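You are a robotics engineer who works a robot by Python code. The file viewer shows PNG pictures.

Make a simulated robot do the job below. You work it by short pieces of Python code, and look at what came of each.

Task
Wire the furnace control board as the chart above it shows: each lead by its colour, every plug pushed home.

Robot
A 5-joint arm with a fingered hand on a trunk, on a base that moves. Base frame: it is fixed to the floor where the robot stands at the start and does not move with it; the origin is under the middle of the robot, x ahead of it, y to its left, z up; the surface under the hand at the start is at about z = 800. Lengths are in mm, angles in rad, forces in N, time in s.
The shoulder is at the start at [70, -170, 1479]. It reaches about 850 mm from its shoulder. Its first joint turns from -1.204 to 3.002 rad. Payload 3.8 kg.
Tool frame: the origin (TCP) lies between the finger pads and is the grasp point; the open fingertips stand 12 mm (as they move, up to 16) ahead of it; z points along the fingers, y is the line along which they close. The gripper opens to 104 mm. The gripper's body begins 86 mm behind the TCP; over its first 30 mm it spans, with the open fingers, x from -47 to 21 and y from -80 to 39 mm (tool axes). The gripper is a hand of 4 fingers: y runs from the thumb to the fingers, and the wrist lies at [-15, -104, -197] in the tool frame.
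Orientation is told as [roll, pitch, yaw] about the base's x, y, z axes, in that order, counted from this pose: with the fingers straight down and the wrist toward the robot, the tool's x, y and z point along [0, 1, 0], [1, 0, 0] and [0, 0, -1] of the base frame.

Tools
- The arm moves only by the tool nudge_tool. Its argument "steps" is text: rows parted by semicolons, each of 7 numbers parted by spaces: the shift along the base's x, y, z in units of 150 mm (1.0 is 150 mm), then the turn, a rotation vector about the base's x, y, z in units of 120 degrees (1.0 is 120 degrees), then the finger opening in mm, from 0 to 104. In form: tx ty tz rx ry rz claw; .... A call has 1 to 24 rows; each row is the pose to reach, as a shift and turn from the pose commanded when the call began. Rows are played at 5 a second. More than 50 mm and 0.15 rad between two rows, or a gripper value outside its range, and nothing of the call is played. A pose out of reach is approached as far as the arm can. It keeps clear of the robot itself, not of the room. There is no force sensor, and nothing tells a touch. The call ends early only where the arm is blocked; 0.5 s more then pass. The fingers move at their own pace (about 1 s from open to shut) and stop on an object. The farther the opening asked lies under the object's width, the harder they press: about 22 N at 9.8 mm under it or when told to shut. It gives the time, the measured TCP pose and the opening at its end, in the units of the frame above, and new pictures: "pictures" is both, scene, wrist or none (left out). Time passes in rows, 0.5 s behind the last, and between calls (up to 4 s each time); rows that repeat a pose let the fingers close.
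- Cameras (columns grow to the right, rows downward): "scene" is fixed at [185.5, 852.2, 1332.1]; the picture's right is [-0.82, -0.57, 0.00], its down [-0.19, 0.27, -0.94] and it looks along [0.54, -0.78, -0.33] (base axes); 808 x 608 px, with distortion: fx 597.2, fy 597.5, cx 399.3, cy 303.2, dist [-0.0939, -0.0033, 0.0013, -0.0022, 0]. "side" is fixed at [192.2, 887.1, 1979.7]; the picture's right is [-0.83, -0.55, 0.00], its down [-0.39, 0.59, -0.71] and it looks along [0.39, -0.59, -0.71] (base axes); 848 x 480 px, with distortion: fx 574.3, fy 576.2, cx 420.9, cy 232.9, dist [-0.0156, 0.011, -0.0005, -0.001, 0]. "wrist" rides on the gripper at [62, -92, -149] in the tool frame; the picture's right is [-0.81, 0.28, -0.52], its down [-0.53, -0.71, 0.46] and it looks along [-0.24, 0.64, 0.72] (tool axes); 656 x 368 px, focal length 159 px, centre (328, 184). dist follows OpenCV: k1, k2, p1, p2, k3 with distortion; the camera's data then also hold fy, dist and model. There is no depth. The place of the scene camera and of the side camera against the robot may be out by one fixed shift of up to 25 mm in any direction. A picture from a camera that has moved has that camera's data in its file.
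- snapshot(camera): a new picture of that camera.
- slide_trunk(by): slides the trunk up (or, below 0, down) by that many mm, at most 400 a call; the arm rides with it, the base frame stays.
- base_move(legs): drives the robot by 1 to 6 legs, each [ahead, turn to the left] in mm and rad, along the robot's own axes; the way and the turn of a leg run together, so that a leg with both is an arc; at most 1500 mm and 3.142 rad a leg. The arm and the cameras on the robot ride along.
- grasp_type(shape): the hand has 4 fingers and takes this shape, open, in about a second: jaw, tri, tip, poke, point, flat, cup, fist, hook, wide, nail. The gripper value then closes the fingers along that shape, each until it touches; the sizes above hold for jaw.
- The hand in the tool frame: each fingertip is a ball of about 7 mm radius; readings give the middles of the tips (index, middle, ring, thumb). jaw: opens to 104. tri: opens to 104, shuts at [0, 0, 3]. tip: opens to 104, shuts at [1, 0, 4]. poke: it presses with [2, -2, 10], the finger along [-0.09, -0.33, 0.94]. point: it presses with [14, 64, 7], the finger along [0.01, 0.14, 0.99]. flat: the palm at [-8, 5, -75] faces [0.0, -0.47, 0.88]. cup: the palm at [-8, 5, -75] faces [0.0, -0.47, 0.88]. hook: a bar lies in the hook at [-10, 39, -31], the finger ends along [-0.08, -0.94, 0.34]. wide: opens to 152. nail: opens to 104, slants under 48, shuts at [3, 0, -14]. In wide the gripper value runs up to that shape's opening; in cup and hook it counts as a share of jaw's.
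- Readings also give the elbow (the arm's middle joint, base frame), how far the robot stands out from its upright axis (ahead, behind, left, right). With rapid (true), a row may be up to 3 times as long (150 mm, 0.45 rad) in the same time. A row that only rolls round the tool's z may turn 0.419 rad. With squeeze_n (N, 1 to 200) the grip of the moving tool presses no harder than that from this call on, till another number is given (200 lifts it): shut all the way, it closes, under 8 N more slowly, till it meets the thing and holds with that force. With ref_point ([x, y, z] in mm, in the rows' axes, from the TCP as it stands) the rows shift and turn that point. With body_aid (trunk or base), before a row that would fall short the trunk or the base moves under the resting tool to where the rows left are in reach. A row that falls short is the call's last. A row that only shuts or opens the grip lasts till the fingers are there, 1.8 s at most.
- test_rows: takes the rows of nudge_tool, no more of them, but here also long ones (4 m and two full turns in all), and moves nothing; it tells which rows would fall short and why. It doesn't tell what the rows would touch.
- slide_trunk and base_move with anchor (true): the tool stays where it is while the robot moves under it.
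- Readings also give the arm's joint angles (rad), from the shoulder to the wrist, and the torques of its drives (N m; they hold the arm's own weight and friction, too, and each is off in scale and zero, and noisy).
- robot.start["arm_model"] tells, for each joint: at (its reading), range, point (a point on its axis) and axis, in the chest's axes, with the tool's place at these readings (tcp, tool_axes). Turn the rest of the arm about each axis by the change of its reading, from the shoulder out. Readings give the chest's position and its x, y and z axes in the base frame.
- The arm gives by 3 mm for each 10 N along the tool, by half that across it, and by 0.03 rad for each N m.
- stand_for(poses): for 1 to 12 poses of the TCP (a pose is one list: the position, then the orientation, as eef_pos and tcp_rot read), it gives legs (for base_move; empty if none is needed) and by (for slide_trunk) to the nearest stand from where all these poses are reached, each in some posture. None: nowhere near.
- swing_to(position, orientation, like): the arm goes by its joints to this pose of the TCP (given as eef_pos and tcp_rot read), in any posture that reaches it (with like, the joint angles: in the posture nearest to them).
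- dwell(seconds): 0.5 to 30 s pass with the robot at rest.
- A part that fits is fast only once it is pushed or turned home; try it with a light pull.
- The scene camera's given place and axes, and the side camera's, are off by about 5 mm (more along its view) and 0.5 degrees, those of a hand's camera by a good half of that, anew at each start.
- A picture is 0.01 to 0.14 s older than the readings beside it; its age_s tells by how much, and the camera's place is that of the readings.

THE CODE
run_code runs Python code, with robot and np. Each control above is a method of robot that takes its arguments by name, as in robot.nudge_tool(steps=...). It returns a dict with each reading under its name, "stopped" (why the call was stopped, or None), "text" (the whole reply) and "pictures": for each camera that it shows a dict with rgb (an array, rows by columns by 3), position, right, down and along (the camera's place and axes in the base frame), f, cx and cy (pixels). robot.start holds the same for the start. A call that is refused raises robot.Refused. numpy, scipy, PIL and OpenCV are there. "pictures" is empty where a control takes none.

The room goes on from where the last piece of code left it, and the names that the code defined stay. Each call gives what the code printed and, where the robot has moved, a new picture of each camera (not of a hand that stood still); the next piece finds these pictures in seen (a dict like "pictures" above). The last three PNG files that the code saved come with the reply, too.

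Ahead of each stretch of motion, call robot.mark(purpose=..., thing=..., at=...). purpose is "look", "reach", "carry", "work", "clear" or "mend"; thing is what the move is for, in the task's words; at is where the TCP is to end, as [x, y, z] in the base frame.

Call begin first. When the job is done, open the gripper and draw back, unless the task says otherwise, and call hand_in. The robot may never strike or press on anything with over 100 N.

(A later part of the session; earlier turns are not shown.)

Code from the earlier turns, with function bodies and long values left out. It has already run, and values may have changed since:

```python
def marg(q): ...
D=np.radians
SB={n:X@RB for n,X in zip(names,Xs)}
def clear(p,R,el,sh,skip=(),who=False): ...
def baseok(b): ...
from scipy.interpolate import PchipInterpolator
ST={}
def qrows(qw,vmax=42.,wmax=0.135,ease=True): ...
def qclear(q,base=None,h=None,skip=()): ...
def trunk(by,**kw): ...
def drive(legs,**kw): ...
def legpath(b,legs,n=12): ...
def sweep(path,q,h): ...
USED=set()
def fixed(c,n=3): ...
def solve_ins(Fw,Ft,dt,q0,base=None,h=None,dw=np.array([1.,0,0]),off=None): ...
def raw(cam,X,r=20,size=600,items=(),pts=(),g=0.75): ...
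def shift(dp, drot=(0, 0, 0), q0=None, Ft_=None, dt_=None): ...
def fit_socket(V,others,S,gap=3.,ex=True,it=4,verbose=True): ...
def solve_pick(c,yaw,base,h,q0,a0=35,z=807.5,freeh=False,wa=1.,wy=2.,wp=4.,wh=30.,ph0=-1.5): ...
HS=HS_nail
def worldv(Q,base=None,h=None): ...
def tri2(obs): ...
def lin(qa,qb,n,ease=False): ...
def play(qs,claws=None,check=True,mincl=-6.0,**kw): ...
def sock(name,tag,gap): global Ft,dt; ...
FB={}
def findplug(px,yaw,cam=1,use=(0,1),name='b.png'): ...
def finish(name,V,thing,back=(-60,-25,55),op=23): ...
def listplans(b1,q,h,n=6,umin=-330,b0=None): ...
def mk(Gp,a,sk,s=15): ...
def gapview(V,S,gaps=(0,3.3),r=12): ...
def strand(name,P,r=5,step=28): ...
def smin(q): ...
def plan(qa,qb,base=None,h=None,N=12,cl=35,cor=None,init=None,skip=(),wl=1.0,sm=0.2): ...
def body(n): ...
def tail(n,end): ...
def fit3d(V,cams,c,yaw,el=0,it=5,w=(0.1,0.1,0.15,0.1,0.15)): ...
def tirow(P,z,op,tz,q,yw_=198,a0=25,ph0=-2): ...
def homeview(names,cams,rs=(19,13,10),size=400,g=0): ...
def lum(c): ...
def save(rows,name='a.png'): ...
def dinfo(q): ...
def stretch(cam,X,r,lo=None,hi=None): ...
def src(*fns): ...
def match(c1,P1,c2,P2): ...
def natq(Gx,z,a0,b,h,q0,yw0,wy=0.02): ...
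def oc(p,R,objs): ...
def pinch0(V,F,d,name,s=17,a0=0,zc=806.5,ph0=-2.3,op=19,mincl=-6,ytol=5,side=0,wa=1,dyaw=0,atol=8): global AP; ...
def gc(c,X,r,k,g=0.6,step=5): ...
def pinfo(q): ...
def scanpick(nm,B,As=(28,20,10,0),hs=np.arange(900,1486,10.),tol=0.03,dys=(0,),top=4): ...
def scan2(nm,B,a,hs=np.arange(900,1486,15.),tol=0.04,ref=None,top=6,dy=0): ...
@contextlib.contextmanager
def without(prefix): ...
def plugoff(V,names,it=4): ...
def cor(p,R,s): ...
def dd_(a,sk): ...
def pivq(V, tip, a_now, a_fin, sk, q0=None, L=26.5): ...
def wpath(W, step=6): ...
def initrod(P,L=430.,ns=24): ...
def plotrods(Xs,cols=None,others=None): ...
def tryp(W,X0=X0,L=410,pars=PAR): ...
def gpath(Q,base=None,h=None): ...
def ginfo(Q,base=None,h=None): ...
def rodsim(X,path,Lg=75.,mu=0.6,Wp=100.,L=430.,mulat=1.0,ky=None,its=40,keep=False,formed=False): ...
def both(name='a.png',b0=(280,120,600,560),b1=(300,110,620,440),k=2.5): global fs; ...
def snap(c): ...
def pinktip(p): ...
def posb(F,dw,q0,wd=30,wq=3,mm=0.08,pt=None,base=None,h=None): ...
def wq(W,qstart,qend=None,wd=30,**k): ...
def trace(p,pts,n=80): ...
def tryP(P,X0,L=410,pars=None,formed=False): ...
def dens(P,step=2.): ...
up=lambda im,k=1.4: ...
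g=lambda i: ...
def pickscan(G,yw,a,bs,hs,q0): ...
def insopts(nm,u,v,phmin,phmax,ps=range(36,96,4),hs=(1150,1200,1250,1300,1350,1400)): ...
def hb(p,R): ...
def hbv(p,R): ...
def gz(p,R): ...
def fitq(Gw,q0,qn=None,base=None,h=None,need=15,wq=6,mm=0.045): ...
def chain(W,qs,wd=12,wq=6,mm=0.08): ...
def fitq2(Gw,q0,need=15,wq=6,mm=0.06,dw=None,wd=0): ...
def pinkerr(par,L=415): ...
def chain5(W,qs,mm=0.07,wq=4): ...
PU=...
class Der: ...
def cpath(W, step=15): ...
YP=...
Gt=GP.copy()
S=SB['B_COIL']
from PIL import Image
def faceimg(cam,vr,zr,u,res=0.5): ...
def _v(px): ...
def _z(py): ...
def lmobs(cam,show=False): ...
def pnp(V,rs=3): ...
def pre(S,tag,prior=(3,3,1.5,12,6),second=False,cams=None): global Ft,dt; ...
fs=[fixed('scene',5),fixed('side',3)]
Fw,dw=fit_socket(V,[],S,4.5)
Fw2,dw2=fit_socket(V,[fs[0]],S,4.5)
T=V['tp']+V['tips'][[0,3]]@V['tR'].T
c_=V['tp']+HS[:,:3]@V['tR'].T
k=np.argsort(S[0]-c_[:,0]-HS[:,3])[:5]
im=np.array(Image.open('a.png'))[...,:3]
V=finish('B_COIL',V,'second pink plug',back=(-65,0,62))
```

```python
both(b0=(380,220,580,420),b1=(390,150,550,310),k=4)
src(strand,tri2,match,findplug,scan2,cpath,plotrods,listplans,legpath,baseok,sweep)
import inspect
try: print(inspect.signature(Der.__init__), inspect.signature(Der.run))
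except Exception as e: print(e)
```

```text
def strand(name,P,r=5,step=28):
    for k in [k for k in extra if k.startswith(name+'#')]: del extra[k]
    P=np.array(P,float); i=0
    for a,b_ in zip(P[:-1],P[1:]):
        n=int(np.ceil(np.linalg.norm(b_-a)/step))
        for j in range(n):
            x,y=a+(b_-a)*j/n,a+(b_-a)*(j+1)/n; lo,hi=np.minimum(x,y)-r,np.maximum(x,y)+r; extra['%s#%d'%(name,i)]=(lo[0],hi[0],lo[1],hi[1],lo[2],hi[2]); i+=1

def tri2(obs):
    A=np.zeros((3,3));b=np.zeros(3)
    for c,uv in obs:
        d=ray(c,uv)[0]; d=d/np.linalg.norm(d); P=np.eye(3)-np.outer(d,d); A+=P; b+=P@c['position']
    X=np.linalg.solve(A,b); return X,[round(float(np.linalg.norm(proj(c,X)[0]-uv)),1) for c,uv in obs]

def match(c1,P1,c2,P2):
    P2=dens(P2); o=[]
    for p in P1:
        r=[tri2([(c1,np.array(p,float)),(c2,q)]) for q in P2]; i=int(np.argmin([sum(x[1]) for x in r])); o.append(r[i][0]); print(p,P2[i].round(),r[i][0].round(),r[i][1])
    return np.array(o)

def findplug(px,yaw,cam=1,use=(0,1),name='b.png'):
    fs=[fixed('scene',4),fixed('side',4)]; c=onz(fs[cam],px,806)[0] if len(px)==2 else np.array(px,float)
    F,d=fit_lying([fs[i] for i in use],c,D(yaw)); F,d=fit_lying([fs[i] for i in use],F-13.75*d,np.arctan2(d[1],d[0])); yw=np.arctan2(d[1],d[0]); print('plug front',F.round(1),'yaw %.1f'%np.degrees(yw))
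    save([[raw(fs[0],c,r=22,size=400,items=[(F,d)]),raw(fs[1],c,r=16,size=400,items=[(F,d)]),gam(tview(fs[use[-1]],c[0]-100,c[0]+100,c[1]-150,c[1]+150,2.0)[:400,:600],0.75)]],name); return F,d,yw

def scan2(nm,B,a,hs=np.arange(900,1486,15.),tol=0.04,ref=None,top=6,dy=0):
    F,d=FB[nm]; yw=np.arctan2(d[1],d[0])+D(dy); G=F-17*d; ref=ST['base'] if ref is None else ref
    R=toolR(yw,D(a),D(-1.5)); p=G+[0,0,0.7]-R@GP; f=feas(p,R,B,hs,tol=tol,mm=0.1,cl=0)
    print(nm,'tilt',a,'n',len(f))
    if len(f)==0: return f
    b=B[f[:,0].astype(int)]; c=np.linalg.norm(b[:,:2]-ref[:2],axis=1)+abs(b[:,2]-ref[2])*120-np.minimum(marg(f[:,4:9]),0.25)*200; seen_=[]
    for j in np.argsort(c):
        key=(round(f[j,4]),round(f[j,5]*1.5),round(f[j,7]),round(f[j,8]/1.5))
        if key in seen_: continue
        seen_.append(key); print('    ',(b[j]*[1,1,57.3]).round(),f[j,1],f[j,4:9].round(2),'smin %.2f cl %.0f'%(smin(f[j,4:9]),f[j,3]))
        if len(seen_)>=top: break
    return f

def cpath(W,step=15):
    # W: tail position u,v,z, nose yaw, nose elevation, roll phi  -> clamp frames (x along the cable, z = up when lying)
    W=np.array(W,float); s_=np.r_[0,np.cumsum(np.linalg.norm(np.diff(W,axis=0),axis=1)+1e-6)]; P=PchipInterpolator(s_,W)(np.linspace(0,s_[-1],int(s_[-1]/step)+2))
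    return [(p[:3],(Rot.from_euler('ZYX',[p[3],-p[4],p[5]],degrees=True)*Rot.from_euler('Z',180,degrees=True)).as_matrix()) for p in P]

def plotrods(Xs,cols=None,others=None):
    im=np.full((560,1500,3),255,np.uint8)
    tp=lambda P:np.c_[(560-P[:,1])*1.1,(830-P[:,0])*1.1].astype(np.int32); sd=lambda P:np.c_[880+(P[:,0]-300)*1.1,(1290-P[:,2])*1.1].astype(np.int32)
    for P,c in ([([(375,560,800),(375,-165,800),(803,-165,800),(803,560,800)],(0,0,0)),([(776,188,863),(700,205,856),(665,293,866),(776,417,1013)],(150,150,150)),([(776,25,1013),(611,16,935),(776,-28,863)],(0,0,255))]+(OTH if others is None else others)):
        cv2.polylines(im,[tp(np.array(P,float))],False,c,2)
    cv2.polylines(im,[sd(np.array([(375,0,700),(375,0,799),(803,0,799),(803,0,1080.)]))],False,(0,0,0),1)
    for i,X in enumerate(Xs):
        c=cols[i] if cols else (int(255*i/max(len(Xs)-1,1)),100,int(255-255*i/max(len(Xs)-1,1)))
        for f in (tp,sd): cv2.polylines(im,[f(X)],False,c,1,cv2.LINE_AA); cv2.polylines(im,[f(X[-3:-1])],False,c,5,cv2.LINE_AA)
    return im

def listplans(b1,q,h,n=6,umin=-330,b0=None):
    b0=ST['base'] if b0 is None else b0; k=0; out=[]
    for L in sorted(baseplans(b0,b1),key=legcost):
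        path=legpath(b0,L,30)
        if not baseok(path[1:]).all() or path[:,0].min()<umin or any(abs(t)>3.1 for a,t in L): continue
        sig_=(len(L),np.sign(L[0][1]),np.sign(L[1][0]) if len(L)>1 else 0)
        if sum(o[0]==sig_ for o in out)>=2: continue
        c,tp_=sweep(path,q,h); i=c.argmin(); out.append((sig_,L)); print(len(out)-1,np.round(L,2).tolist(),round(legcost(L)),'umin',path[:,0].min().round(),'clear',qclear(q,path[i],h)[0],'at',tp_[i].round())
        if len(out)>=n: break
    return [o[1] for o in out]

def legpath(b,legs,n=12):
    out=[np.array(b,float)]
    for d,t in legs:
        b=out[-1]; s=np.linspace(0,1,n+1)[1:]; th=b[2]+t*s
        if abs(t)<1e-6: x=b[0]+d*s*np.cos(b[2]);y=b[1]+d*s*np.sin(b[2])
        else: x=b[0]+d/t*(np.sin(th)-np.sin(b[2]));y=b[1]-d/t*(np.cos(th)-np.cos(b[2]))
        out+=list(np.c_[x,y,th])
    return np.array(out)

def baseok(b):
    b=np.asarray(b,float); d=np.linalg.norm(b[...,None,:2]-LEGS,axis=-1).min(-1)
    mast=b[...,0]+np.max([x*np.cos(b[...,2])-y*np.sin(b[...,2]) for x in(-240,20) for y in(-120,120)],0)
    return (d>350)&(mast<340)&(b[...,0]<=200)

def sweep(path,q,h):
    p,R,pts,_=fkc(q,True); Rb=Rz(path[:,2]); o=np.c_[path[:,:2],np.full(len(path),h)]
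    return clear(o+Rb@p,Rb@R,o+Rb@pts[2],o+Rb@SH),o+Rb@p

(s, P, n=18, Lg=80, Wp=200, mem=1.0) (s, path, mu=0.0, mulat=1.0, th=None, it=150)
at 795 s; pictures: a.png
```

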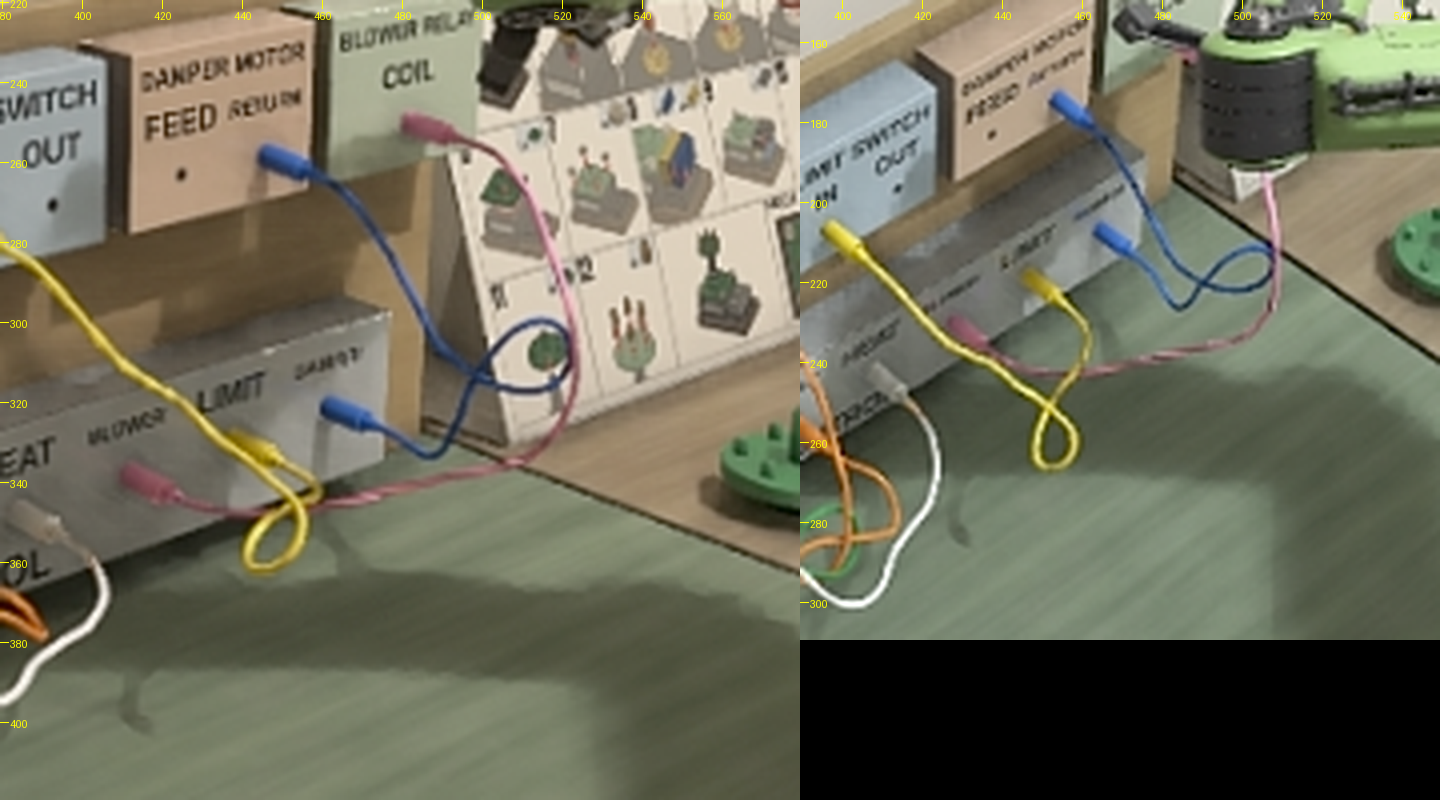

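```python
fs=[fixed('scene',4),fixed('side',4)]
s0=lambda P:[(380+x/4,220+y/4) for x,y in P]; s1=lambda P:[(390+(x-800)/4,150+y/4) for x,y in P]
import io,contextlib
with contextlib.redirect_stdout(io.StringIO()):
    b_up=match(fs[0],s0([(315,175),(360,215),(400,280),(440,350)]),fs[1],np.array(s1([(1090,122),(1120,155),(1145,205),(1170,255),(1190,275)])))
    pk_=match(fs[0],s0([(470,142),(525,190),(560,270),(575,350),(565,410),(520,460)]),fs[1],np.array(s1([(1200,60),(1245,110),(1268,180),(1277,240),(1272,305),(1250,335),(1200,350)])))
    ye_=match(fs[0],s0([(5,255),(60,295),(125,368),(200,420),(290,490)]),fs[1],np.array(s1([(865,260),(900,295),(950,345),(1000,375),(1060,420)])))
print(b_up.round());print(pk_.round());print(ye_.round())
for a,b in (((520,390),(1245,290)),((570,355),(1275,265)),((540,320),(1255,248)),((430,455),(1180,305)),((380,497),(1140,368)),((262,570),(1050,467)),((320,492),(1085,370))):
    X,e=tri2([(fs[0],np.array(s0([a])[0])),(fs[1],np.array(s1([b])[0]))]); print(X.round(),e)
print(np.round(YP))
Fp1,dp1,y1=findplug((425,404),127,name='b.png'); Fp2,dp2,y2=findplug((387,396),134,name='c.png')
```

```text
Traceback (most recent call last):
  File "code482", line 5, in <module>
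    b_up=match(fs[0],s0([(315,175),(360,215),(400,280),(440,350)]),fs[1],np.array(s1([(1090,122),(1120,155),(1145,205),(1170,255),(1190,275)])))
  File "code298", line 5, in match
    r=[tri2([(c1,np.array(p,float)),(c2,q)]) for q in P2]; i=int(np.argmin([sum(x[1]) for x in r])); o.append(r[i][0]); print(p,P2[i].round(),r[i][0].round(),r[i][1])
       ~~~~^^^^^^^^^^^^^^^^^^^^^^^^^^^^^^^^^
  File "code97", line 5, in tri2
    d=ray(c,uv)[0]; d=d/np.linalg.norm(d); P=np.eye(3)-np.outer(d,d); A+=P; b+=P@c['position']
      ~~~^^^^^^
TypeError: 'numpy.ndarray' object is not callable
at 795 s; pictures: none, as the robot has not moved
```

```python
import linecache,re
hits=[]
for k,v in linecache.cache.items():
    if k.startswith('code') and len(v)==4:
        t=''.join(v[2])
        for m in re.finditer(r'^def ray\(.*\n(?:[ \t]+.*\n?)*',t,re.M): hits.append((k,m.group(0)))
print(hits)
print([ (k) for k in ('U','D','G','S','T','W','Q','R','p','d','F') if callable(globals().get(k))])
```

```text
[('code2', "def ray(p,uv):\n    uv=np.array(uv,float).reshape(-1,1,2)\n    n=cv2.undistortPoints(uv,K(p),np.array(p.get('dist',np.zeros(5)),float)).reshape(-1,2)\n    d=np.c_[n,np.ones(len(n))]@camR(p); return d/np.linalg.norm(d,axis=1,keepdims=True)\n")]
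['D']
at 795 s; pictures: none, as the robot has not moved
```

```python
exec(hits[0][1],globals())
with contextlib.redirect_stdout(io.StringIO()):
    b_up=match(fs[0],s0([(315,175),(360,215),(400,280),(440,350)]),fs[1],np.array(s1([(1090,122),(1120,155),(1145,205),(1170,255),(1190,275)])))
    pk_=match(fs[0],s0([(470,142),(525,190),(560,270),(575,350),(565,410),(520,460)]),fs[1],np.array(s1([(1200,60),(1245,110),(1268,180),(1277,240),(1272,305),(1250,335),(1200,350)])))
    ye_=match(fs[0],s0([(5,255),(60,295),(125,368),(200,420),(290,490)]),fs[1],np.array(s1([(865,260),(900,295),(950,345),(1000,375),(1060,420)])))
print(b_up.round().tolist());print(pk_.round().tolist());print(ye_.round().tolist())
for a,b in (((520,390),(1245,290)),((570,355),(1275,265)),((540,320),(1255,248)),((430,455),(1180,305)),((380,497),(1140,368)),((262,570),(1050,467)),((320,492),(1085,370))):
    X,e=tri2([(fs[0],np.array(s0([a])[0])),(fs[1],np.array(s1([b])[0]))]); print(X.round(),e)
print(np.round(YP).tolist())
Fp1,dp1,y1=findplug((425,404),127,name='b.png'); Fp2,dp2,y2=findplug((387,396),134,name='c.png')
```

```text
[[771.0, 20.0, 1008.0], [737.0, 22.0, 996.0], [705.0, 27.0, 971.0], [684.0, 18.0, 939.0]]
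[[751.0, -74.0, 1013.0], [710.0, -70.0, 997.0], [668.0, -50.0, 969.0], [622.0, -5.0, 951.0], [718.0, -127.0, 861.0], [906.0, -332.0, 717.0]]
[[769.0, 220.0, 1007.0], [734.0, 217.0, 997.0], [709.0, 201.0, 966.0], [680.0, 182.0, 945.0], [648.0, 160.0, 917.0]]
[652. -10. 920.] [1.8, 1.3]
[644. -32. 936.] [0.4, 0.3]
[651. -17. 955.] [0.6, 0.5]
[704.  -7. 871.] [1.8, 1.3]
[675.  62. 877.] [1.7, 1.2]
[646. 172. 882.] [0.9, 0.6]
[692.  93. 883.] [0.5, 0.3]
[[765.0, 223.0, 1013.0], [756.0, 222.0, 1009.0], [732.0, 212.0, 985.0], [708.0, 200.0, 960.0], [686.0, 175.0, 933.0], [660.0, 155.0, 905.0], [648.0, 158.0, 892.0], [652.0, 170.0, 875.0], [669.0, 168.0, 878.0], [696.0, 121.0, 871.0], [725.0, 70.0, 858.0], [765.0, 44.0, 863.0]]
plug front [428.5 461.9 805.5] yaw 133.6
plug front [502.7 509.9 805.5] yaw 127.8
at 795 s; pictures: b.png, c.png
```

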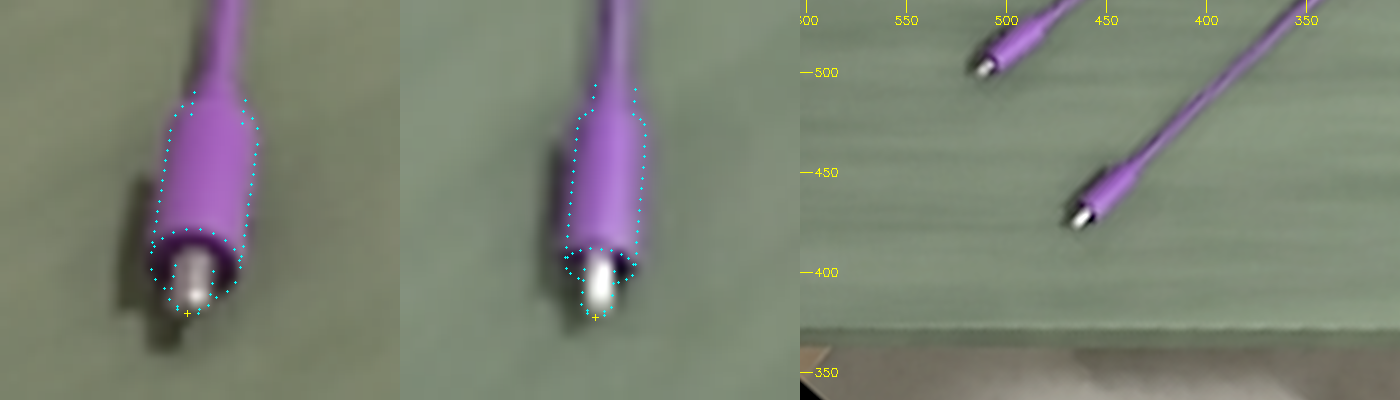

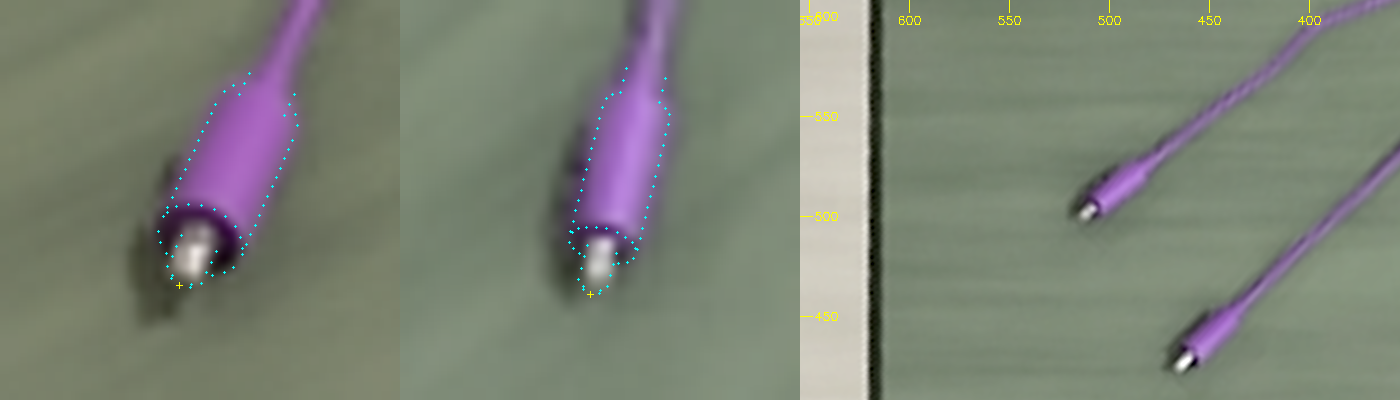

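```python
BP=np.array([(766,24,1012),(737,22,996),(705,27,971),(684,18,939),(652,-10,920),(644,-32,936),(651,-17,955),(680,-5,915),(704,-7,871),(766,-28,863)],float)
KP=np.array([(766,-81,1013),(751,-78,1013),(710,-70,997),(668,-50,969),(635,-25,940),(630,0,905),(675,62,877),(720,100,865),(766,116,863)],float)
YP=np.array([(765,223,1012),(734,217,997),(709,201,966),(680,182,945),(648,160,917),(646,172,882),(669,160,878),(692,93,883),(725,60,865),(765,44,863)],float)
strand('blue',BP,5,18); strand('pink',KP,5,22); strand('yellow',YP,4,15)
def dens3(P,step=4):
    P=np.array(P,float); s_=np.r_[0,np.cumsum(np.linalg.norm(np.diff(P,axis=0),axis=1))]; return PchipInterpolator(s_,P)(np.arange(0,s_[-1],step))
PB=dens3(BP); PY=dens3(np.vstack([[(800,223,1013.5)],YP]))
FB['pB']=(Fp2,dp2); FB['pA']=(Fp1,dp1)
b=ST['base']; print(b*[1,1,57.3],ST['h'])
Bs=np.array([[b[0],b[1],D(x)] for x in np.arange(60,125,1.5)])
f=scan2('pB',Bs,28)
for h_ in (1230,1275,1320,1365):
    g_=f[abs(f[:,1]-h_)<1]
    for r_ in g_[::2]: print(h_,round(np.degrees(Bs[int(r_[0]),2])),r_[4:9].round(2),'err %.3f cl %.0f smin %.2f'%(r_[2],r_[3],smin(r_[4:9])))
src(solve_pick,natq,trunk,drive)
```

```text
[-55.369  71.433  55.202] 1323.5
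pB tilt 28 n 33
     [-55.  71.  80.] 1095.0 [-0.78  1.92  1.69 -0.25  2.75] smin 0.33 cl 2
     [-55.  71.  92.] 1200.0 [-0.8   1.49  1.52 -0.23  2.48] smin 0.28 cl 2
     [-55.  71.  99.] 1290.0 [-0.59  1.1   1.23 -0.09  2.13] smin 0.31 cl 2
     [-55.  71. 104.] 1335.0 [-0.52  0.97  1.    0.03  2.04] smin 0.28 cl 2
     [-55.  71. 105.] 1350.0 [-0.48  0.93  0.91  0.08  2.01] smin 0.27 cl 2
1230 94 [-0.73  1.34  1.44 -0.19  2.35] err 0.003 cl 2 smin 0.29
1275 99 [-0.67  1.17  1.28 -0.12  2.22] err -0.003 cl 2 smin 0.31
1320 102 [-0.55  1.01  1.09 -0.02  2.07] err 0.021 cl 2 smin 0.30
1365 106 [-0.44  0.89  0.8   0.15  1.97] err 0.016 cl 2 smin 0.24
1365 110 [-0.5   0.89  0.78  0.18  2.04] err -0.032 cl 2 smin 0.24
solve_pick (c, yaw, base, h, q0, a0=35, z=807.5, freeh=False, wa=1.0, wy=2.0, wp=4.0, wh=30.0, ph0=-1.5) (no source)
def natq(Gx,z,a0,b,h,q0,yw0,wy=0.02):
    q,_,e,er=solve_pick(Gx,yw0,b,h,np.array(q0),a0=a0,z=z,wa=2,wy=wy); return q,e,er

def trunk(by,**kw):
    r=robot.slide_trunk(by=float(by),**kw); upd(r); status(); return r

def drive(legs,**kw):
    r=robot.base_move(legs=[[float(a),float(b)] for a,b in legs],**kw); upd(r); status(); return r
at 795 s; pictures: none, as the robot has not moved
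```

```python
Fa,da=mk([3.0,-1.3,-11.0],29,1)
def hsv(p,R,P,r=2.5):
    c_=p[:,None]+np.einsum('nij,kj->nki',R,HS[:,:3]); dd=(np.linalg.norm(c_[:,:,None]-P,axis=-1)-HS[:,3:4]-r).min(2); return dd.min(1),dd.argmin(1)
def plugpts(nm): return SB[nm]-np.outer(np.arange(0,30,3),[1,0,0])
def insinfo(nm,base,h,seed,F_=None,d_=None,left=None):
    F_=Fa if F_ is None else F_; d_=da if d_ is None else d_; o=[]
    for off in (-34,-10,4):
        q,ph,er=solve_ins(SB[nm]+[off,0,0],F_,d_,np.array(seed),base=base,h=h); p,R,*_=worldv(q[None],base,h); seed=q
        nb=np.vstack([plugpts(n) for n in USED if n in SB and n!=nm and abs(SB[n][2]-SB[nm][2])<5])
        o.append('ph %.0f er %.1f y %.0f b %.0f plug %.0f'%(ph,er,hsv(p,R,PY)[0][0],hsv(p,R,PB)[0][0],hsv(p,R,nb,6.3)[0][0]))
    print(nm,'psi %.0f h %.0f'%(np.degrees(base[2]),h),q.round(2),'smin %.2f'%smin(q),' | '.join(o))
for h_ in (1323,1280):
  for ps in (44,48,52,56,60,64,70):
    insinfo('L_OUT',np.array([b[0],b[1],D(ps)]),h_,[0.9,0.7,0.8,-1.5,2.2])
for ps in (50,54,58,62,66,70,75):
    insinfo('D_FEED',np.array([b[0],b[1],D(ps)]),1323,[0.7,1.0,0.9,-1.7,2.1])
```

```text
L_OUT psi 44 h 1323 [ 1.    0.5   0.67 -1.38  2.24] smin 0.22 ph 30 er 0.0 y 33 b 78 plug 35 | ph 32 er 0.0 y 31 b 72 plug 27 | ph 33 er 0.0 y 32 b 70 plug 28
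L_OUT psi 48 h 1323 [ 0.94  0.57  0.72 -1.43  2.25] smin 0.24 ph 26 er 0.0 y 30 b 79 plug 33 | ph 28 er 0.0 y 29 b 75 plug 25 | ph 29 er 0.0 y 30 b 73 plug 25
L_OUT psi 52 h 1323 [ 0.89  0.65  0.76 -1.47  2.26] smin 0.27 ph 22 er 0.0 y 28 b 81 plug 31 | ph 24 er 0.0 y 27 b 77 plug 22 | ph 26 er 0.0 y 27 b 77 plug 23
L_OUT psi 56 h 1323 [ 0.83  0.72  0.79 -1.5   2.27] smin 0.29 ph 17 er 0.0 y 25 b 83 plug 29 | ph 20 er 0.0 y 24 b 79 plug 20 | ph 21 er 0.0 y 25 b 80 plug 20
L_OUT psi 60 h 1323 [ 0.77  0.79  0.79 -1.53  2.28] smin 0.31 ph 12 er 0.0 y 22 b 85 plug 27 | ph 15 er 0.0 y 21 b 81 plug 17 | ph 17 er 0.0 y 22 b 82 plug 18
L_OUT psi 64 h 1323 [ 0.71  0.86  0.79 -1.55  2.29] smin 0.33 ph 7 er 0.0 y 19 b 89 plug 25 | ph 10 er 0.0 y 18 b 84 plug 14 | ph 12 er 0.0 y 19 b 84 plug 15
L_OUT psi 70 h 1323 [ 0.62  0.96  0.75 -1.58  2.3 ] smin 0.35 ph -2 er 0.0 y 14 b 95 plug 23 | ph 2 er 0.0 y 15 b 90 plug 11 | ph 5 er 0.0 y 15 b 89 plug 11
L_OUT psi 44 h 1280 [ 1.03  0.51  0.76 -1.5   2.22] smin 0.25 ph 30 er 0.0 y 33 b 78 plug 35 | ph 32 er 0.0 y 31 b 72 plug 27 | ph 33 er 0.0 y 32 b 70 plug 28
L_OUT psi 48 h 1280 [ 0.98  0.59  0.81 -1.54  2.22] smin 0.27 ph 26 er 0.0 y 30 b 79 plug 33 | ph 28 er 0.0 y 29 b 75 plug 25 | ph 29 er 0.0 y 30 b 73 plug 25
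L_OUT psi 52 h 1280 [ 0.92  0.67  0.84 -1.58  2.23] smin 0.30 ph 22 er 0.0 y 28 b 81 plug 31 | ph 24 er 0.0 y 27 b 77 plug 22 | ph 26 er 0.0 y 27 b 77 plug 23
L_OUT psi 56 h 1280 [ 0.87  0.75  0.86 -1.61  2.23] smin 0.32 ph 17 er 0.0 y 25 b 83 plug 29 | ph 20 er 0.0 y 24 b 79 plug 20 | ph 21 er 0.0 y 25 b 80 plug 20
L_OUT psi 60 h 1280 [ 0.81  0.82  0.87 -1.64  2.24] smin 0.34 ph 12 er 0.0 y 22 b 86 plug 27 | ph 15 er 0.0 y 21 b 81 plug 17 | ph 17 er 0.0 y 22 b 82 plug 17
L_OUT psi 64 h 1280 [ 0.75  0.89  0.87 -1.66  2.25] smin 0.36 ph 6 er 0.0 y 18 b 89 plug 25 | ph 10 er 0.0 y 18 b 84 plug 14 | ph 12 er 0.0 y 19 b 84 plug 15
L_OUT psi 70 h 1280 [ 0.64  1.    0.84 -1.68  2.25] smin 0.39 ph -3 er 0.0 y 14 b 96 plug 23 | ph 1 er 0.0 y 14 b 90 plug 10 | ph 4 er 0.0 y 15 b 90 plug 11
D_FEED psi 50 h 1323 [ 0.78  0.72  0.87 -1.52  2.19] smin 0.31 ph 14 er 0.0 y 97 b 14 plug 19 | ph 17 er 0.0 y 100 b 8 plug 3 | ph 18 er 0.0 y 100 b 8 plug 1
D_FEED psi 54 h 1323 [ 0.72  0.79  0.89 -1.55  2.2 ] smin 0.32 ph 9 er 0.0 y 95 b 16 plug 19 | ph 12 er 0.0 y 98 b 9 plug 5 | ph 14 er 0.0 y 98 b 8 plug 3
D_FEED psi 58 h 1323 [ 0.64  0.86  0.89 -1.57  2.22] smin 0.34 ph 4 er 0.0 y 93 b 18 plug 20 | ph 7 er 0.0 y 96 b 10 plug 9 | ph 9 er 0.0 y 97 b 9 plug 4
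D_FEED psi 62 h 1323 [ 0.57  0.93  0.88 -1.59  2.24] smin 0.36 ph -2 er 0.0 y 91 b 20 plug 22 | ph 1 er 0.0 y 95 b 13 plug 10 | ph 3 er 0.0 y 95 b 11 plug 5
D_FEED psi 66 h 1323 [ 0.49  0.99  0.86 -1.6   2.26] smin 0.37 ph -9 er 0.0 y 89 b 23 plug 24 | ph -5 er 0.0 y 93 b 16 plug 13 | ph -2 er 0.0 y 93 b 13 plug 8
D_FEED psi 70 h 1323 [ 0.4   1.04  0.82 -1.61  2.28] smin 0.39 ph -16 er 0.0 y 84 b 26 plug 26 | ph -11 er 0.0 y 82 b 19 plug 16 | ph -8 er 0.0 y 83 b 17 plug 11
D_FEED psi 75 h 1323 [ 0.3   1.1   0.74 -1.6   2.3 ] smin 0.40 ph -24 er 0.0 y 70 b 31 plug 30 | ph -19 er 0.0 y 68 b 25 plug 20 | ph -16 er 0.0 y 70 b 22 plug 16
at 795 s; pictures: none, as the robot has not moved
```

```python
Fb,db=FB['pB']; Gb=Fb-17.5*db; ywb=np.arctan2(db[1],db[0])
res={}
for ps,h_,sd in ((80,1095,[-0.78,1.92,1.69,-0.25,2.75]),(84,1130,[-0.8,1.75,1.64,-0.25,2.65]),(88,1170,[-0.8,1.6,1.58,-0.24,2.55]),(92,1210,[-0.8,1.49,1.52,-0.23,2.48]),(96,1250,[-0.7,1.25,1.35,-0.15,2.3]),(102,1323,[-0.55,1.01,1.09,-0.02,2.07])):
    bb=np.array([b[0],b[1],D(ps)])
    q,hh,e,er=solve_pick(Gb,ywb,bb,h_,np.array(sd),a0=28,z=806,ph0=-2,wa=1,wy=1.5,freeh=True)
    p,R,el,*_=worldv(q[None],bb,hh); res[ps]=(q,hh)
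    print(ps,round(hh),q.round(2),e,er,'smin %.2f'%smin(q),qclear(q,bb,hh),'elbow',el[0].round())
    # sensitivity: base lands 2 deg off
    for dps in (-2,2):
        q2,h2,e2,er2=solve_pick(Gb,ywb,bb+[0,0,D(dps)],hh,q,a0=28,z=806,ph0=-2,wa=1,wy=1.5); print('     ',dps,q2.round(2),e2,er2)
```

```text
80 1105 [-0.81  1.91  1.68 -0.26  2.75] [28.  0. -2.] 0.0 smin 0.32 ((1.5, 5, 'table'), 294) elbow [ 456.  157. 1162.]
      -2 [-0.89  2.07  1.69 -0.3   2.86] [24.2 -0.9 -1.8] 0.0
      2 [-0.67  1.66  1.61 -0.08  2.57] [37.   3.3 -2.1] 0.03
84 1137 [-0.81  1.76  1.64 -0.27  2.64] [28.  0. -2.] 0.0 smin 0.29 ((1.5, 5, 'table'), 306) elbow [ 459.  154. 1159.]
      -2 [-0.92  1.96  1.66 -0.34  2.8 ] [22.7 -1.1 -1.7] 0.0
      2 [-0.74  1.61  1.78 -0.65  2.74] [ 34.1 -17.7  -5.8] 0.12
88 1171 [-0.79  1.59  1.58 -0.26  2.53] [28.  0. -2.] 0.0 smin 0.28 ((1.5, 5, 'table'), 312) elbow [ 456.  150. 1156.]
      -2 [-0.99  1.89  1.63 -0.38  2.78] [19.5 -1.8 -1.5] 0.01
      2 [-0.83  1.59  1.74 -0.7   2.77] [ 29.2 -18.5  -6.2] 0.12
92 1207 [-0.75  1.43  1.5  -0.23  2.41] [28.  0. -2.] 0.0 smin 0.28 ((1.5, 5, 'table'), 308) elbow [ 448.  148. 1152.]
      -2 [-0.58  1.25  1.46 -0.13  2.29] [37.8 -2.4 -3.2] 0.02
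      2 [-0.69  1.34  1.24  0.27  2.28] [36.  13.7  0.2] 0.05
96 1247 [-0.7   1.26  1.39 -0.17  2.28] [28. -0. -2.] 0.0 smin 0.30 ((1.5, 5, 'table'), 296) elbow [ 432.  149. 1149.]
      -2 [-0.59  1.17  1.35 -0.11  2.22] [34.2 -1.6 -2.8] 0.01
      2 [-0.83  1.37  1.44 -0.3   2.4 ] [21.2 -1.  -1.5] 0.01
102 1315 [-0.58  1.03  1.11 -0.03  2.09] [28. -0. -2.] 0.0 smin 0.30 ((1.5, 5, 'table'), 265) elbow [ 395.  167. 1152.]
      -2 [-0.51  0.99  1.1  -0.01  2.06] [31.4 -1.6 -2.7] 0.01
      2 [-0.65  1.07  1.14 -0.08  2.14] [24.1  0.6 -1.4] 0.0
at 795 s; pictures: none, as the robot has not moved
```

```python
import time
WP_=np.array([(776,188,863),(740,192,858),(700,205,856),(672,245,858),(665,293,866),(700,350,915),(745,400,990),(776,417,1013)],float)
OTH=[(KP,(255,120,200)),(YP,(220,200,0)),(BP,(0,0,255))]
t=time.time(); Xs=[]; cols=[]
for ph,cc in ((12,(255,0,0)),(22,(0,160,0)),(32,(0,0,255))):
    for Lg,mem,mu in ((70,1,0),(100,1,0),(85,1,0.35),(100,0.5,0.35)):
        m=Der(PU,Lg=Lg,Wp=200,mem=mem); pa=cpath([(520,488,803,128,0,0),(520,480,900,110,5,0),(530,450,1000,85,5,ph/3),(600,200,1020,45,5,ph/2),(700,160,1020,8,0,ph),(776,165,1013,0,0,ph)],30)
        o=m.run(pa+[pa[-1]]*3,mu=mu,mulat=0.4,it=200); X=o[-1]; Xs.append(X); cols.append(cc); d_=X[-2]-X[-3]
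        print(ph,Lg,mem,mu,X[-2].round(),'yaw %.0f'%np.degrees(np.arctan2(d_[1],d_[0])),'hinge',X[9].round(),'min u of free plug %.0f'%o[:,-3:,0].min())
print(time.time()-t); save([[plotrods(Xs,cols)]])
```

```text
12 70 1 0 [710. 382. 803.] yaw 96 hinge [735. 148. 815.] min u of free plug 310
12 100 1 0 [739. 366. 803.] yaw 79 hinge [698. 135. 830.] min u of free plug 321
12 85 1 0.35 [536. 342. 803.] yaw 138 hinge [701. 173. 824.] min u of free plug 390
12 100 0.5 0.35 [449. 257. 803.] yaw 159 hinge [659. 160. 843.] min u of free plug 359
22 70 1 0 [671. 375. 803.] yaw 106 hinge [738. 148. 815.] min u of free plug 306
22 100 1 0 [703. 369. 803.] yaw 89 hinge [704. 134. 828.] min u of free plug 317
22 85 1 0.35 [533. 339. 803.] yaw 139 hinge [702. 175. 824.] min u of free plug 390
22 100 0.5 0.35 [447. 252. 803.] yaw 161 hinge [661. 162. 842.] min u of free plug 358
32 70 1 0 [635. 360. 803.] yaw 116 hinge [741. 149. 815.] min u of free plug 303
32 100 1 0 [665. 365. 803.] yaw 100 hinge [710. 134. 827.] min u of free plug 314
32 85 1 0.35 [530. 337. 803.] yaw 140 hinge [704. 177. 824.] min u of free plug 389
32 100 0.5 0.35 [445. 247. 803.] yaw 162 hinge [662. 164. 841.] min u of free plug 356
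20.96613383293152
at 795 s; pictures: a.png
```

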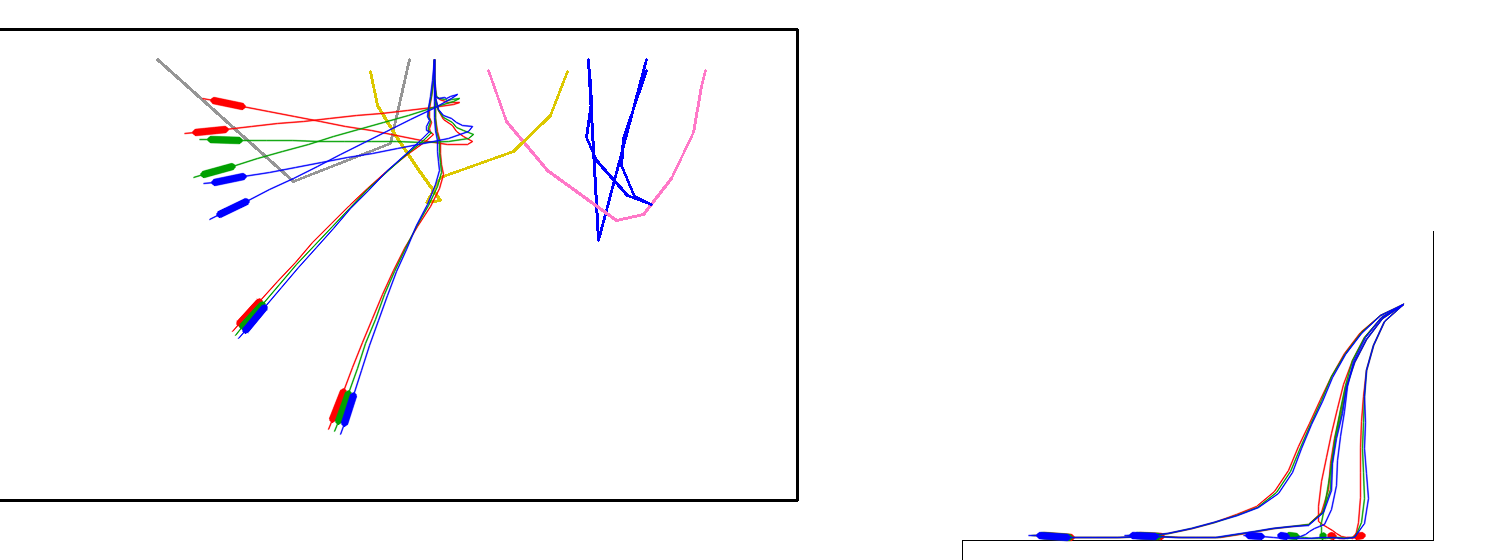

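```python
So=SB['L_OUT']; out=[]; t=time.time()
for pp in (88,96,102):
    bp=np.array([b[0],b[1],D(pp)])
    for dd in range(-350,101,50):
        seed=np.array([0.9,0.7,0.8,-1.5,2.2])
        for tt in range(-56,1,4):
            be=legpath(bp,[[dd,D(tt)+1e-7]])[-1]
            if not baseok(be[None])[0]: continue
            q,ph,er=solve_ins(So+[4,0,0],Fa,da,seed,base=be,h=1323)
            if er>0.1 or not 24<=ph<=38 or marg(q)<0.1: continue
            qr,phr,er=solve_ins(So+[-50,0,30],Fa,da,q,base=be,h=1323)
            p,R,*_=worldv(qr[None],bp,1323); G_=p[0]+R[0]@Gt; d_=R[0]@da
            out.append((pp,dd,tt,*be[:2],ph,smin(q),*G_,np.degrees(np.arctan2(d_[1],d_[0])),*q))
out=np.array(out); print(len(out),time.time()-t)
for pp in (88,96,102):
    o_=out[out[:,0]==pp]
    for r_ in o_[np.argsort(o_[:,8])][:7]: print(r_[:6].round().astype(int).tolist(),'smin %.2f'%r_[6],'start',r_[7:11].round(),r_[11:].round(2))
```

```text
41 14.234002590179443
[88, -100, -20, -76, -26, 28] smin 0.24 start [ 642.  526. 1047.   20.] [ 1.07  0.83  0.29 -1.22  2.31]
[88, -50, -28, -69, 24, 26] smin 0.25 start [ 589.  572. 1047.   28.] [ 0.96  0.74  0.56 -1.38  2.29]
[88, 0, -36, -55, 71, 26] smin 0.27 start [ 530.  610. 1047.   36.] [ 0.89  0.65  0.76 -1.47  2.26]
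[88, -50, -32, -71, 24, 30] smin 0.21 start [ 555.  616. 1046.   32.] [ 1.02  0.67  0.51 -1.32  2.28]
[88, 100, -48, -13, 159, 25] smin 0.35 start [ 442.  630. 1046.   48.] [ 0.75  0.54  1.11 -1.62  2.19]
[88, 50, -44, -36, 116, 27] smin 0.30 start [ 466.  640. 1046.   44.] [ 0.83  0.55  0.93 -1.54  2.22]
[88, 0, -40, -55, 71, 29] smin 0.24 start [ 491.  649. 1046.   40.] [ 0.94  0.57  0.72 -1.43  2.25]
[96, -150, -20, -66, -77, 29] smin 0.27 start [ 615.  572. 1047.   20.] [ 1.11  0.92  0.17 -1.17  2.35]
[96, -100, -28, -69, -27, 26] smin 0.25 start [ 566.  617. 1047.   28.] [ 1.    0.82  0.41 -1.31  2.33]
[96, -50, -36, -66, 23, 25] smin 0.25 start [ 510.  655. 1047.   36.] [ 0.93  0.74  0.6  -1.4   2.3 ]
[96, -100, -32, -73, -26, 30] smin 0.22 start [ 529.  659. 1047.   32.] [ 1.08  0.76  0.34 -1.24  2.32]
[96, 0, -44, -55, 71, 26] smin 0.27 start [ 450.  686. 1047.   44.] [ 0.89  0.65  0.76 -1.47  2.26]
[96, -50, -40, -67, 24, 29] smin 0.22 start [ 470.  694. 1046.   40.] [ 1.    0.66  0.55 -1.35  2.29]
[96, 100, -56, -19, 161, 25] smin 0.34 start [ 365.  698. 1046.   56.] [ 0.77  0.54  1.06 -1.6   2.18]
[102, -150, -28, -61, -77, 27] smin 0.26 start [ 534.  657. 1047.   28.] [ 1.04  0.87  0.3  -1.26  2.37]
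[102, -100, -36, -66, -26, 26] smin 0.25 start [ 481.  695. 1047.   36.] [ 0.99  0.79  0.46 -1.34  2.34]
[102, -150, -32, -66, -76, 33] smin 0.23 start [ 497.  699. 1047.   32.] [ 1.15  0.81  0.19 -1.15  2.35]
[102, -50, -44, -64, 23, 27] smin 0.24 start [ 422.  727. 1047.   44.] [ 0.95  0.7   0.61 -1.4   2.3 ]
[102, -100, -40, -69, -26, 31] smin 0.21 start [ 439.  733. 1046.   40.] [ 1.07  0.72  0.39 -1.27  2.32]
[102, 50, -56, -42, 118, 25] smin 0.30 start [ 342.  741. 1046.   56.] [ 0.83  0.6   0.9  -1.53  2.22]
[102, 0, -52, -55, 71, 28] smin 0.26 start [ 359.  751. 1046.   52.] [ 0.91  0.61  0.74 -1.45  2.25]
at 795 s; pictures: none, as the robot has not moved
```

```python
PW=dens3(WP_)
def toolseq(stages):
    P=[];Rs=[];cl=[]
    for Qs,Bs_,Hs in stages:
        n=max(len(Qs),len(Bs_),len(Hs))
        for i in range(n):
            q=Qs[min(i,len(Qs)-1)]; bb=Bs_[min(i,len(Bs_)-1)]; hh=Hs[min(i,len(Hs)-1)]
            p,R,el,sh,_=worldv(np.array([q]),bb,hh); P.append(p[0]);Rs.append(R[0]); cl.append(clear(p,R,el,sh)[0])
    return np.array(P),np.array(Rs),np.array(cl)
def clamps(P,Rs,F_,d_,up):
    z=up-d_*(up@d_); z/=np.linalg.norm(z); C=np.c_[-d_,np.cross(z,-d_),z]
    return [(p+R@(F_-27.5*d_),R@C) for p,R in zip(P,Rs)]
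def simlead(pa,P0,var=((70,1,0),(100,1,0),(85,1,0.1),(85,1,0.35)),hold=2):
    Xs=[];os_=[]
    for Lg,mem,mu in var:
        m=Der(P0,Lg=Lg,Wp=200,mem=mem); o=m.run(pa+[pa[-1]]*hold,mu=mu,mulat=0.4,it=200); X=o[-1]; d_=X[-2]-X[-3]; os_.append(o)
        dw_=min(np.linalg.norm(dens3(x,6)[:,None]-PW[::2],axis=-1).min() for x in o); dy=[np.linalg.norm(dens3(x,6)[:,None]-PY[::2],axis=-1).min() for x in o]
        print(Lg,mem,mu,'end',X[-2].round(),'yaw %.0f'%np.degrees(np.arctan2(d_[1],d_[0])),'min u %.0f at %d/%d'%(o[:,-3:,0].min(),o[:,-3:,0].min(1).argmin(),len(o)),'max v %.0f'%o[:,-1,1].max(),'white %.0f'%dw_,'first near yellow',next((i for i,x in enumerate(dy) if x<8),None))
    return os_
def carryplan(pp,t1,pi_,h1=1323,mid=None,ret=(-55,0,28)):
    bp=np.array([b[0],b[1],D(pp)]); qp,hp,e,er=solve_pick(Gb,ywb,bp,1150,np.array([-0.8,1.7,1.62,-0.26,2.6]),a0=28,z=806,ph0=-2,wa=1,wy=1.5,freeh=True)
    b1=bp-[0,0,D(t1)]; b2=np.array([b[0],b[1],D(pi_)])
    qi,ph,er=solve_ins(So+[-34,0,0],Fa,da,np.array([0.9,0.7,0.8,-1.5,2.2]),base=b2,h=h1); qr,phr,er=solve_ins(So+ret,Fa,da,qi,base=b2,h=h1)
    Qa=plan(qp,qr,base=b1,h=h1,N=8,cl=40,sm=0.22); ra=qrows(Qa,vmax=38)
    st=[([qp],[bp],np.linspace(hp,h1,7)),([qp],legpath(bp,[[0,-D(t1)]],4)[1:],[h1]),(ra,[b1],[h1]),([qr],legpath(b1,[[0,b2[2]-b1[2]]],9)[1:],[h1]),(lin(qr,qi,2),[b2],[h1])]
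    print('pick',qp.round(2),round(hp),'ins',qi.round(2),ph,'rows',len(ra),'smin',np.round(min(smin(q) for q in ra),2)); return st
st=carryplan(85,11,50); P_,R_,cl=toolseq(st); up=R_[0].T@[0,0,1.]; print(cl.round())
G_=P_+R_@Gt; d__=R_@da
for i in range(0,len(P_),2): print(i,G_[i].round(),'yaw %.0f el %.0f'%(np.degrees(np.arctan2(d__[i,1],d__[i,0])),np.degrees(np.arcsin(d__[i,2]))),'roll %.0f'%np.degrees(np.arcsin(-R_[i][2,1])))
os_=simlead(clamps(P_,R_,Fa,da,up),PU)
save([[plotrods(list(os_[0][::3]))],[plotrods(list(os_[2][::3]))]])
```

```text
pick [-0.8   1.72  1.63 -0.27  2.62] 1146 ins [ 0.75  0.6   1.04 -1.64  2.31] 24.0 rows 16 smin 0.21
[ 2. 28. 28. 28. 29. 40. 53. 38. 30. 29. 46. 47. 44. 43. 43. 42. 41. 40. 40. 40. 39. 41. 44. 42. 43. 48. 53. 60. 42. 33. 23. 27. 29. 25. 42. 50. 35. 23.]
0 [513. 496. 806.] yaw 127 el -1 roll -2
2 [513. 496. 865.] yaw 127 el -1 roll -2
4 [513. 496. 924.] yaw 127 el -1 roll -2
6 [513. 496. 983.] yaw 127 el -1 roll -2
8 [552. 440. 983.] yaw 121 el -1 roll -2
10 [584. 380. 983.] yaw 116 el -1 roll -2
12 [597. 381. 996.] yaw 108 el 7 roll -5
14 [ 609.  390. 1007.] yaw 97 el 17 roll -5
16 [ 622.  406. 1016.] yaw 84 el 25 roll -3
18 [ 635.  426. 1024.] yaw 69 el 29 roll 3
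20 [ 646.  445. 1029.] yaw 53 el 27 roll 10
22 [ 649.  459. 1031.] yaw 39 el 20 roll 17
24 [ 640.  469. 1036.] yaw 29 el 9 roll 21
26 [ 625.  474. 1044.] yaw 24 el -0 roll 23
28 [ 659.  409. 1044.] yaw 19 el -0 roll 23
30 [ 688.  341. 1044.] yaw 13 el -0 roll 23
32 [ 710.  271. 1044.] yaw 8 el -0 roll 23
34 [ 725.  199. 1044.] yaw 3 el -0 roll 23
36 [ 741.  163. 1031.] yaw -0 el -0 roll 23
70 1 0 end [622. 369. 803.] yaw 110 min u 334 at 6/40 max v 611 white 1 first near yellow None
100 1 0 end [653. 368. 803.] yaw 94 min u 353 at 6/40 max v 625 white 20 first near yellow 37
85 1 0.1 end [557. 349. 803.] yaw 125 min u 360 at 6/40 max v 470 white 14 first near yellow 35
85 1 0.35 end [497. 337. 803.] yaw 139 min u 379 at 27/40 max v 470 white 31 first near yellow 35
at 795 s; pictures: a.png
```

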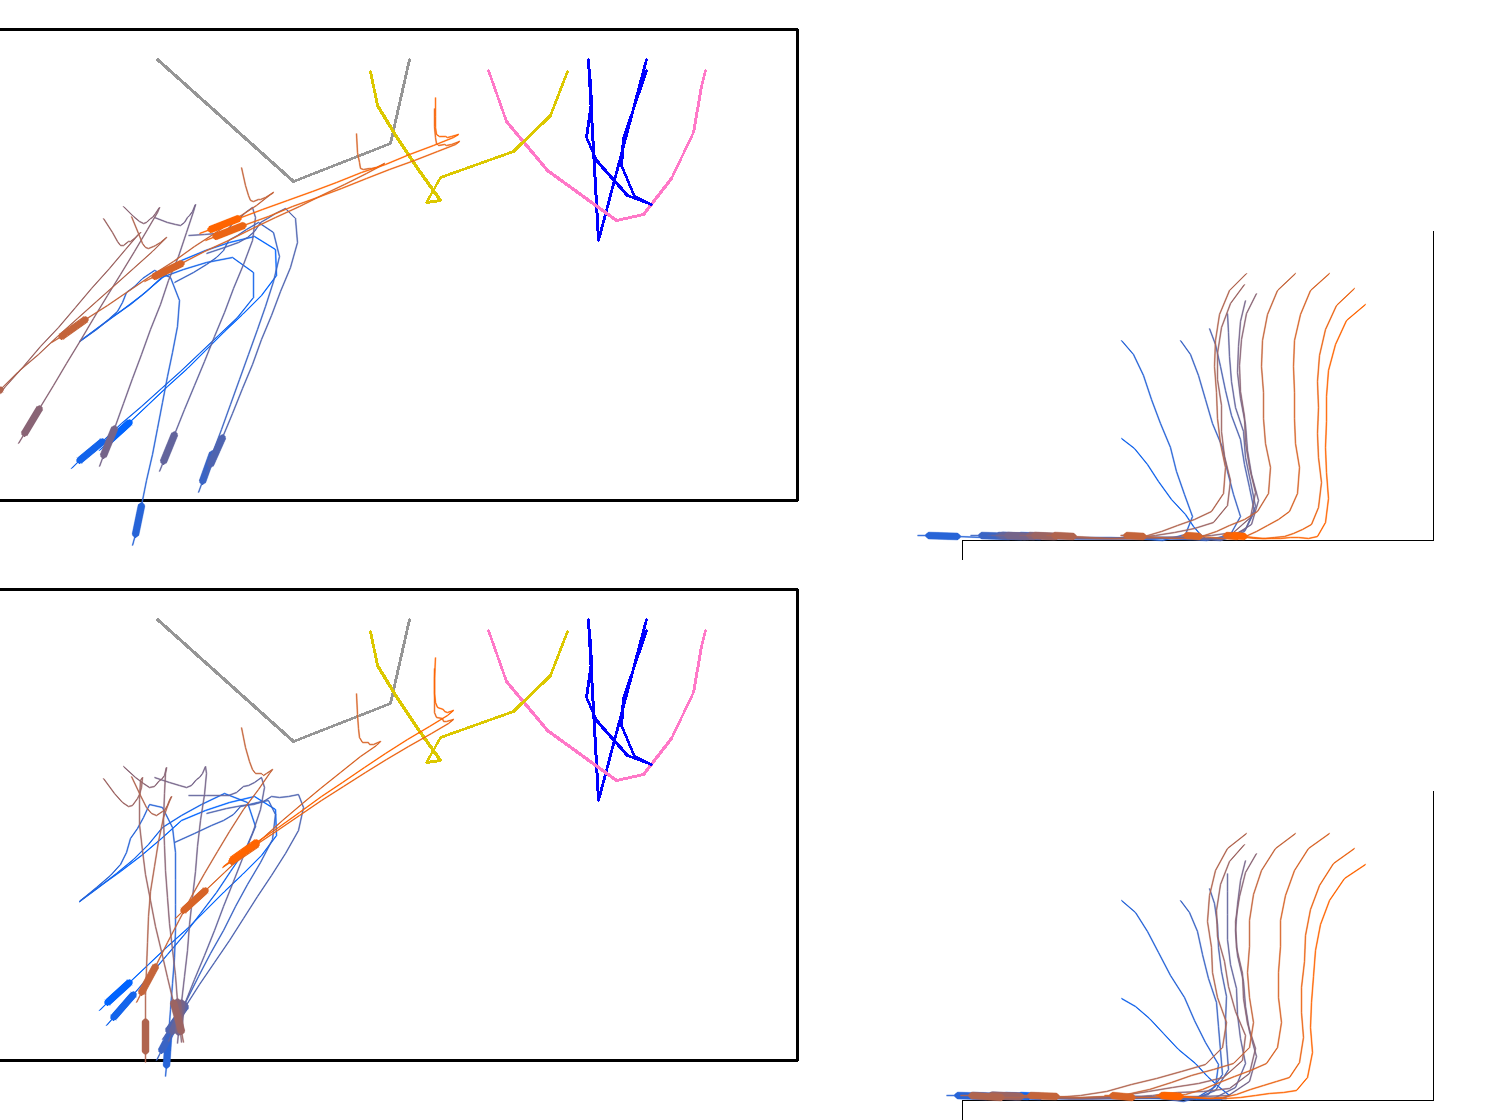

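```python
def carryplan(pp,t1,pi_,h1=1323,ret=(-58,0,26),init=None,lift=28):
    bp=np.array([b[0],b[1],D(pp)]); qp,hp,e,er=solve_pick(Gb,ywb,bp,1150,np.array([-0.8,1.7,1.62,-0.26,2.6]),a0=28,z=806,ph0=-2,wa=1,wy=1.5,freeh=True)
    b1=bp-[0,0,D(t1)]; b2=np.array([b[0],b[1],D(pi_)])
    qi,ph,er=solve_ins(So+[-34,0,0],Fa,da,np.array([0.9,0.7,0.8,-1.5,2.2]),base=b2,h=h1); qr,phr,er=solve_ins(So+ret,Fa,da,qi,base=b2,h=h1)
    Qa=plan(qp,qr,base=b1,h=h1,N=8,cl=40,sm=0.24,init=init); ra=qrows(Qa,vmax=38)
    st=[([qp],[bp],np.linspace(hp,h1,4)),([qp],legpath(bp,[[0,-D(t1)]],4)[1:],[h1]),(ra,[b1],[h1]),([qr],legpath(b1,[[0,b2[2]-b1[2]]],9)[1:],[h1]),(lin(qr,qi,2),[b2],[h1])]
    print('pick',qp.round(2),round(hp),'ins',qi.round(2),ph,'ret',qr.round(2),'rows',len(ra),'smin',np.round(min(smin(q) for q in ra),2)); return st
st=carryplan(85,12,48,h1=1225); P_,R_,cl=toolseq(st); up=R_[0].T@[0,0,1.]; print(cl.round())
G_=P_+R_@Gt; d__=R_@da
for i in range(0,len(P_),3): print(i,G_[i].round(),'yaw %.0f el %.0f'%(np.degrees(np.arctan2(d__[i,1],d__[i,0])),np.degrees(np.arcsin(d__[i,2]))),'roll %.0f'%np.degrees(np.arcsin(-R_[i][2,1])))
os_=simlead(clamps(P_,R_,Fa,da,up),PU)
save([[plotrods(list(os_[0][::3]))],[plotrods(list(os_[2][::3]))]])
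```

```text
pick [-0.8   1.72  1.63 -0.27  2.62] 1146 ins [ 0.91  0.61  1.14 -1.83  2.22] 27.0 ret [ 0.89  0.61  1.29 -1.97  2.22] rows 17 smin 0.23
[ 2. 28. 28. 28. 10. 10. 12. -2.  8. 21. 32. 38. 34. 28. 22. 18. 22. 36. 39. 41. 40. 39. 41. 46. 52. 65. 48. 34. 22. 21. 30. 22. 40. 51. 37. 24.]
0 [513. 496. 806.] yaw 127 el -1 roll -2
3 [513. 496. 885.] yaw 127 el -1 roll -2
6 [573. 402. 885.] yaw 118 el -1 roll -2
9 [565. 376. 889.] yaw 108 el 9 roll -1
12 [568. 400. 907.] yaw 91 el 24 roll 0
15 [613. 427. 955.] yaw 70 el 31 roll 3
18 [ 639.  458. 1024.] yaw 49 el 33 roll 11
21 [ 646.  465. 1021.] yaw 31 el 17 roll 20
24 [ 615.  485. 1042.] yaw 25 el 0 roll 26
27 [ 668.  383. 1042.] yaw 17 el 0 roll 26
30 [ 706.  275. 1042.] yaw 8 el 0 roll 26
33 [ 727.  163. 1042.] yaw 0 el 0 roll 26
70 1 0 end [611. 364. 803.] yaw 114 min u 404 at 24/38 max v 609 white 4 first near yellow None
100 1 0 end [641. 366. 803.] yaw 97 min u 406 at 3/38 max v 626 white 37 first near yellow 32
85 1 0.1 end [555. 349. 803.] yaw 126 min u 366 at 24/38 max v 470 white 17 first near yellow 33
85 1 0.35 end [507. 349. 803.] yaw 136 min u 405 at 26/38 max v 472 white 32 first near yellow 33
at 795 s; pictures: a.png
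```

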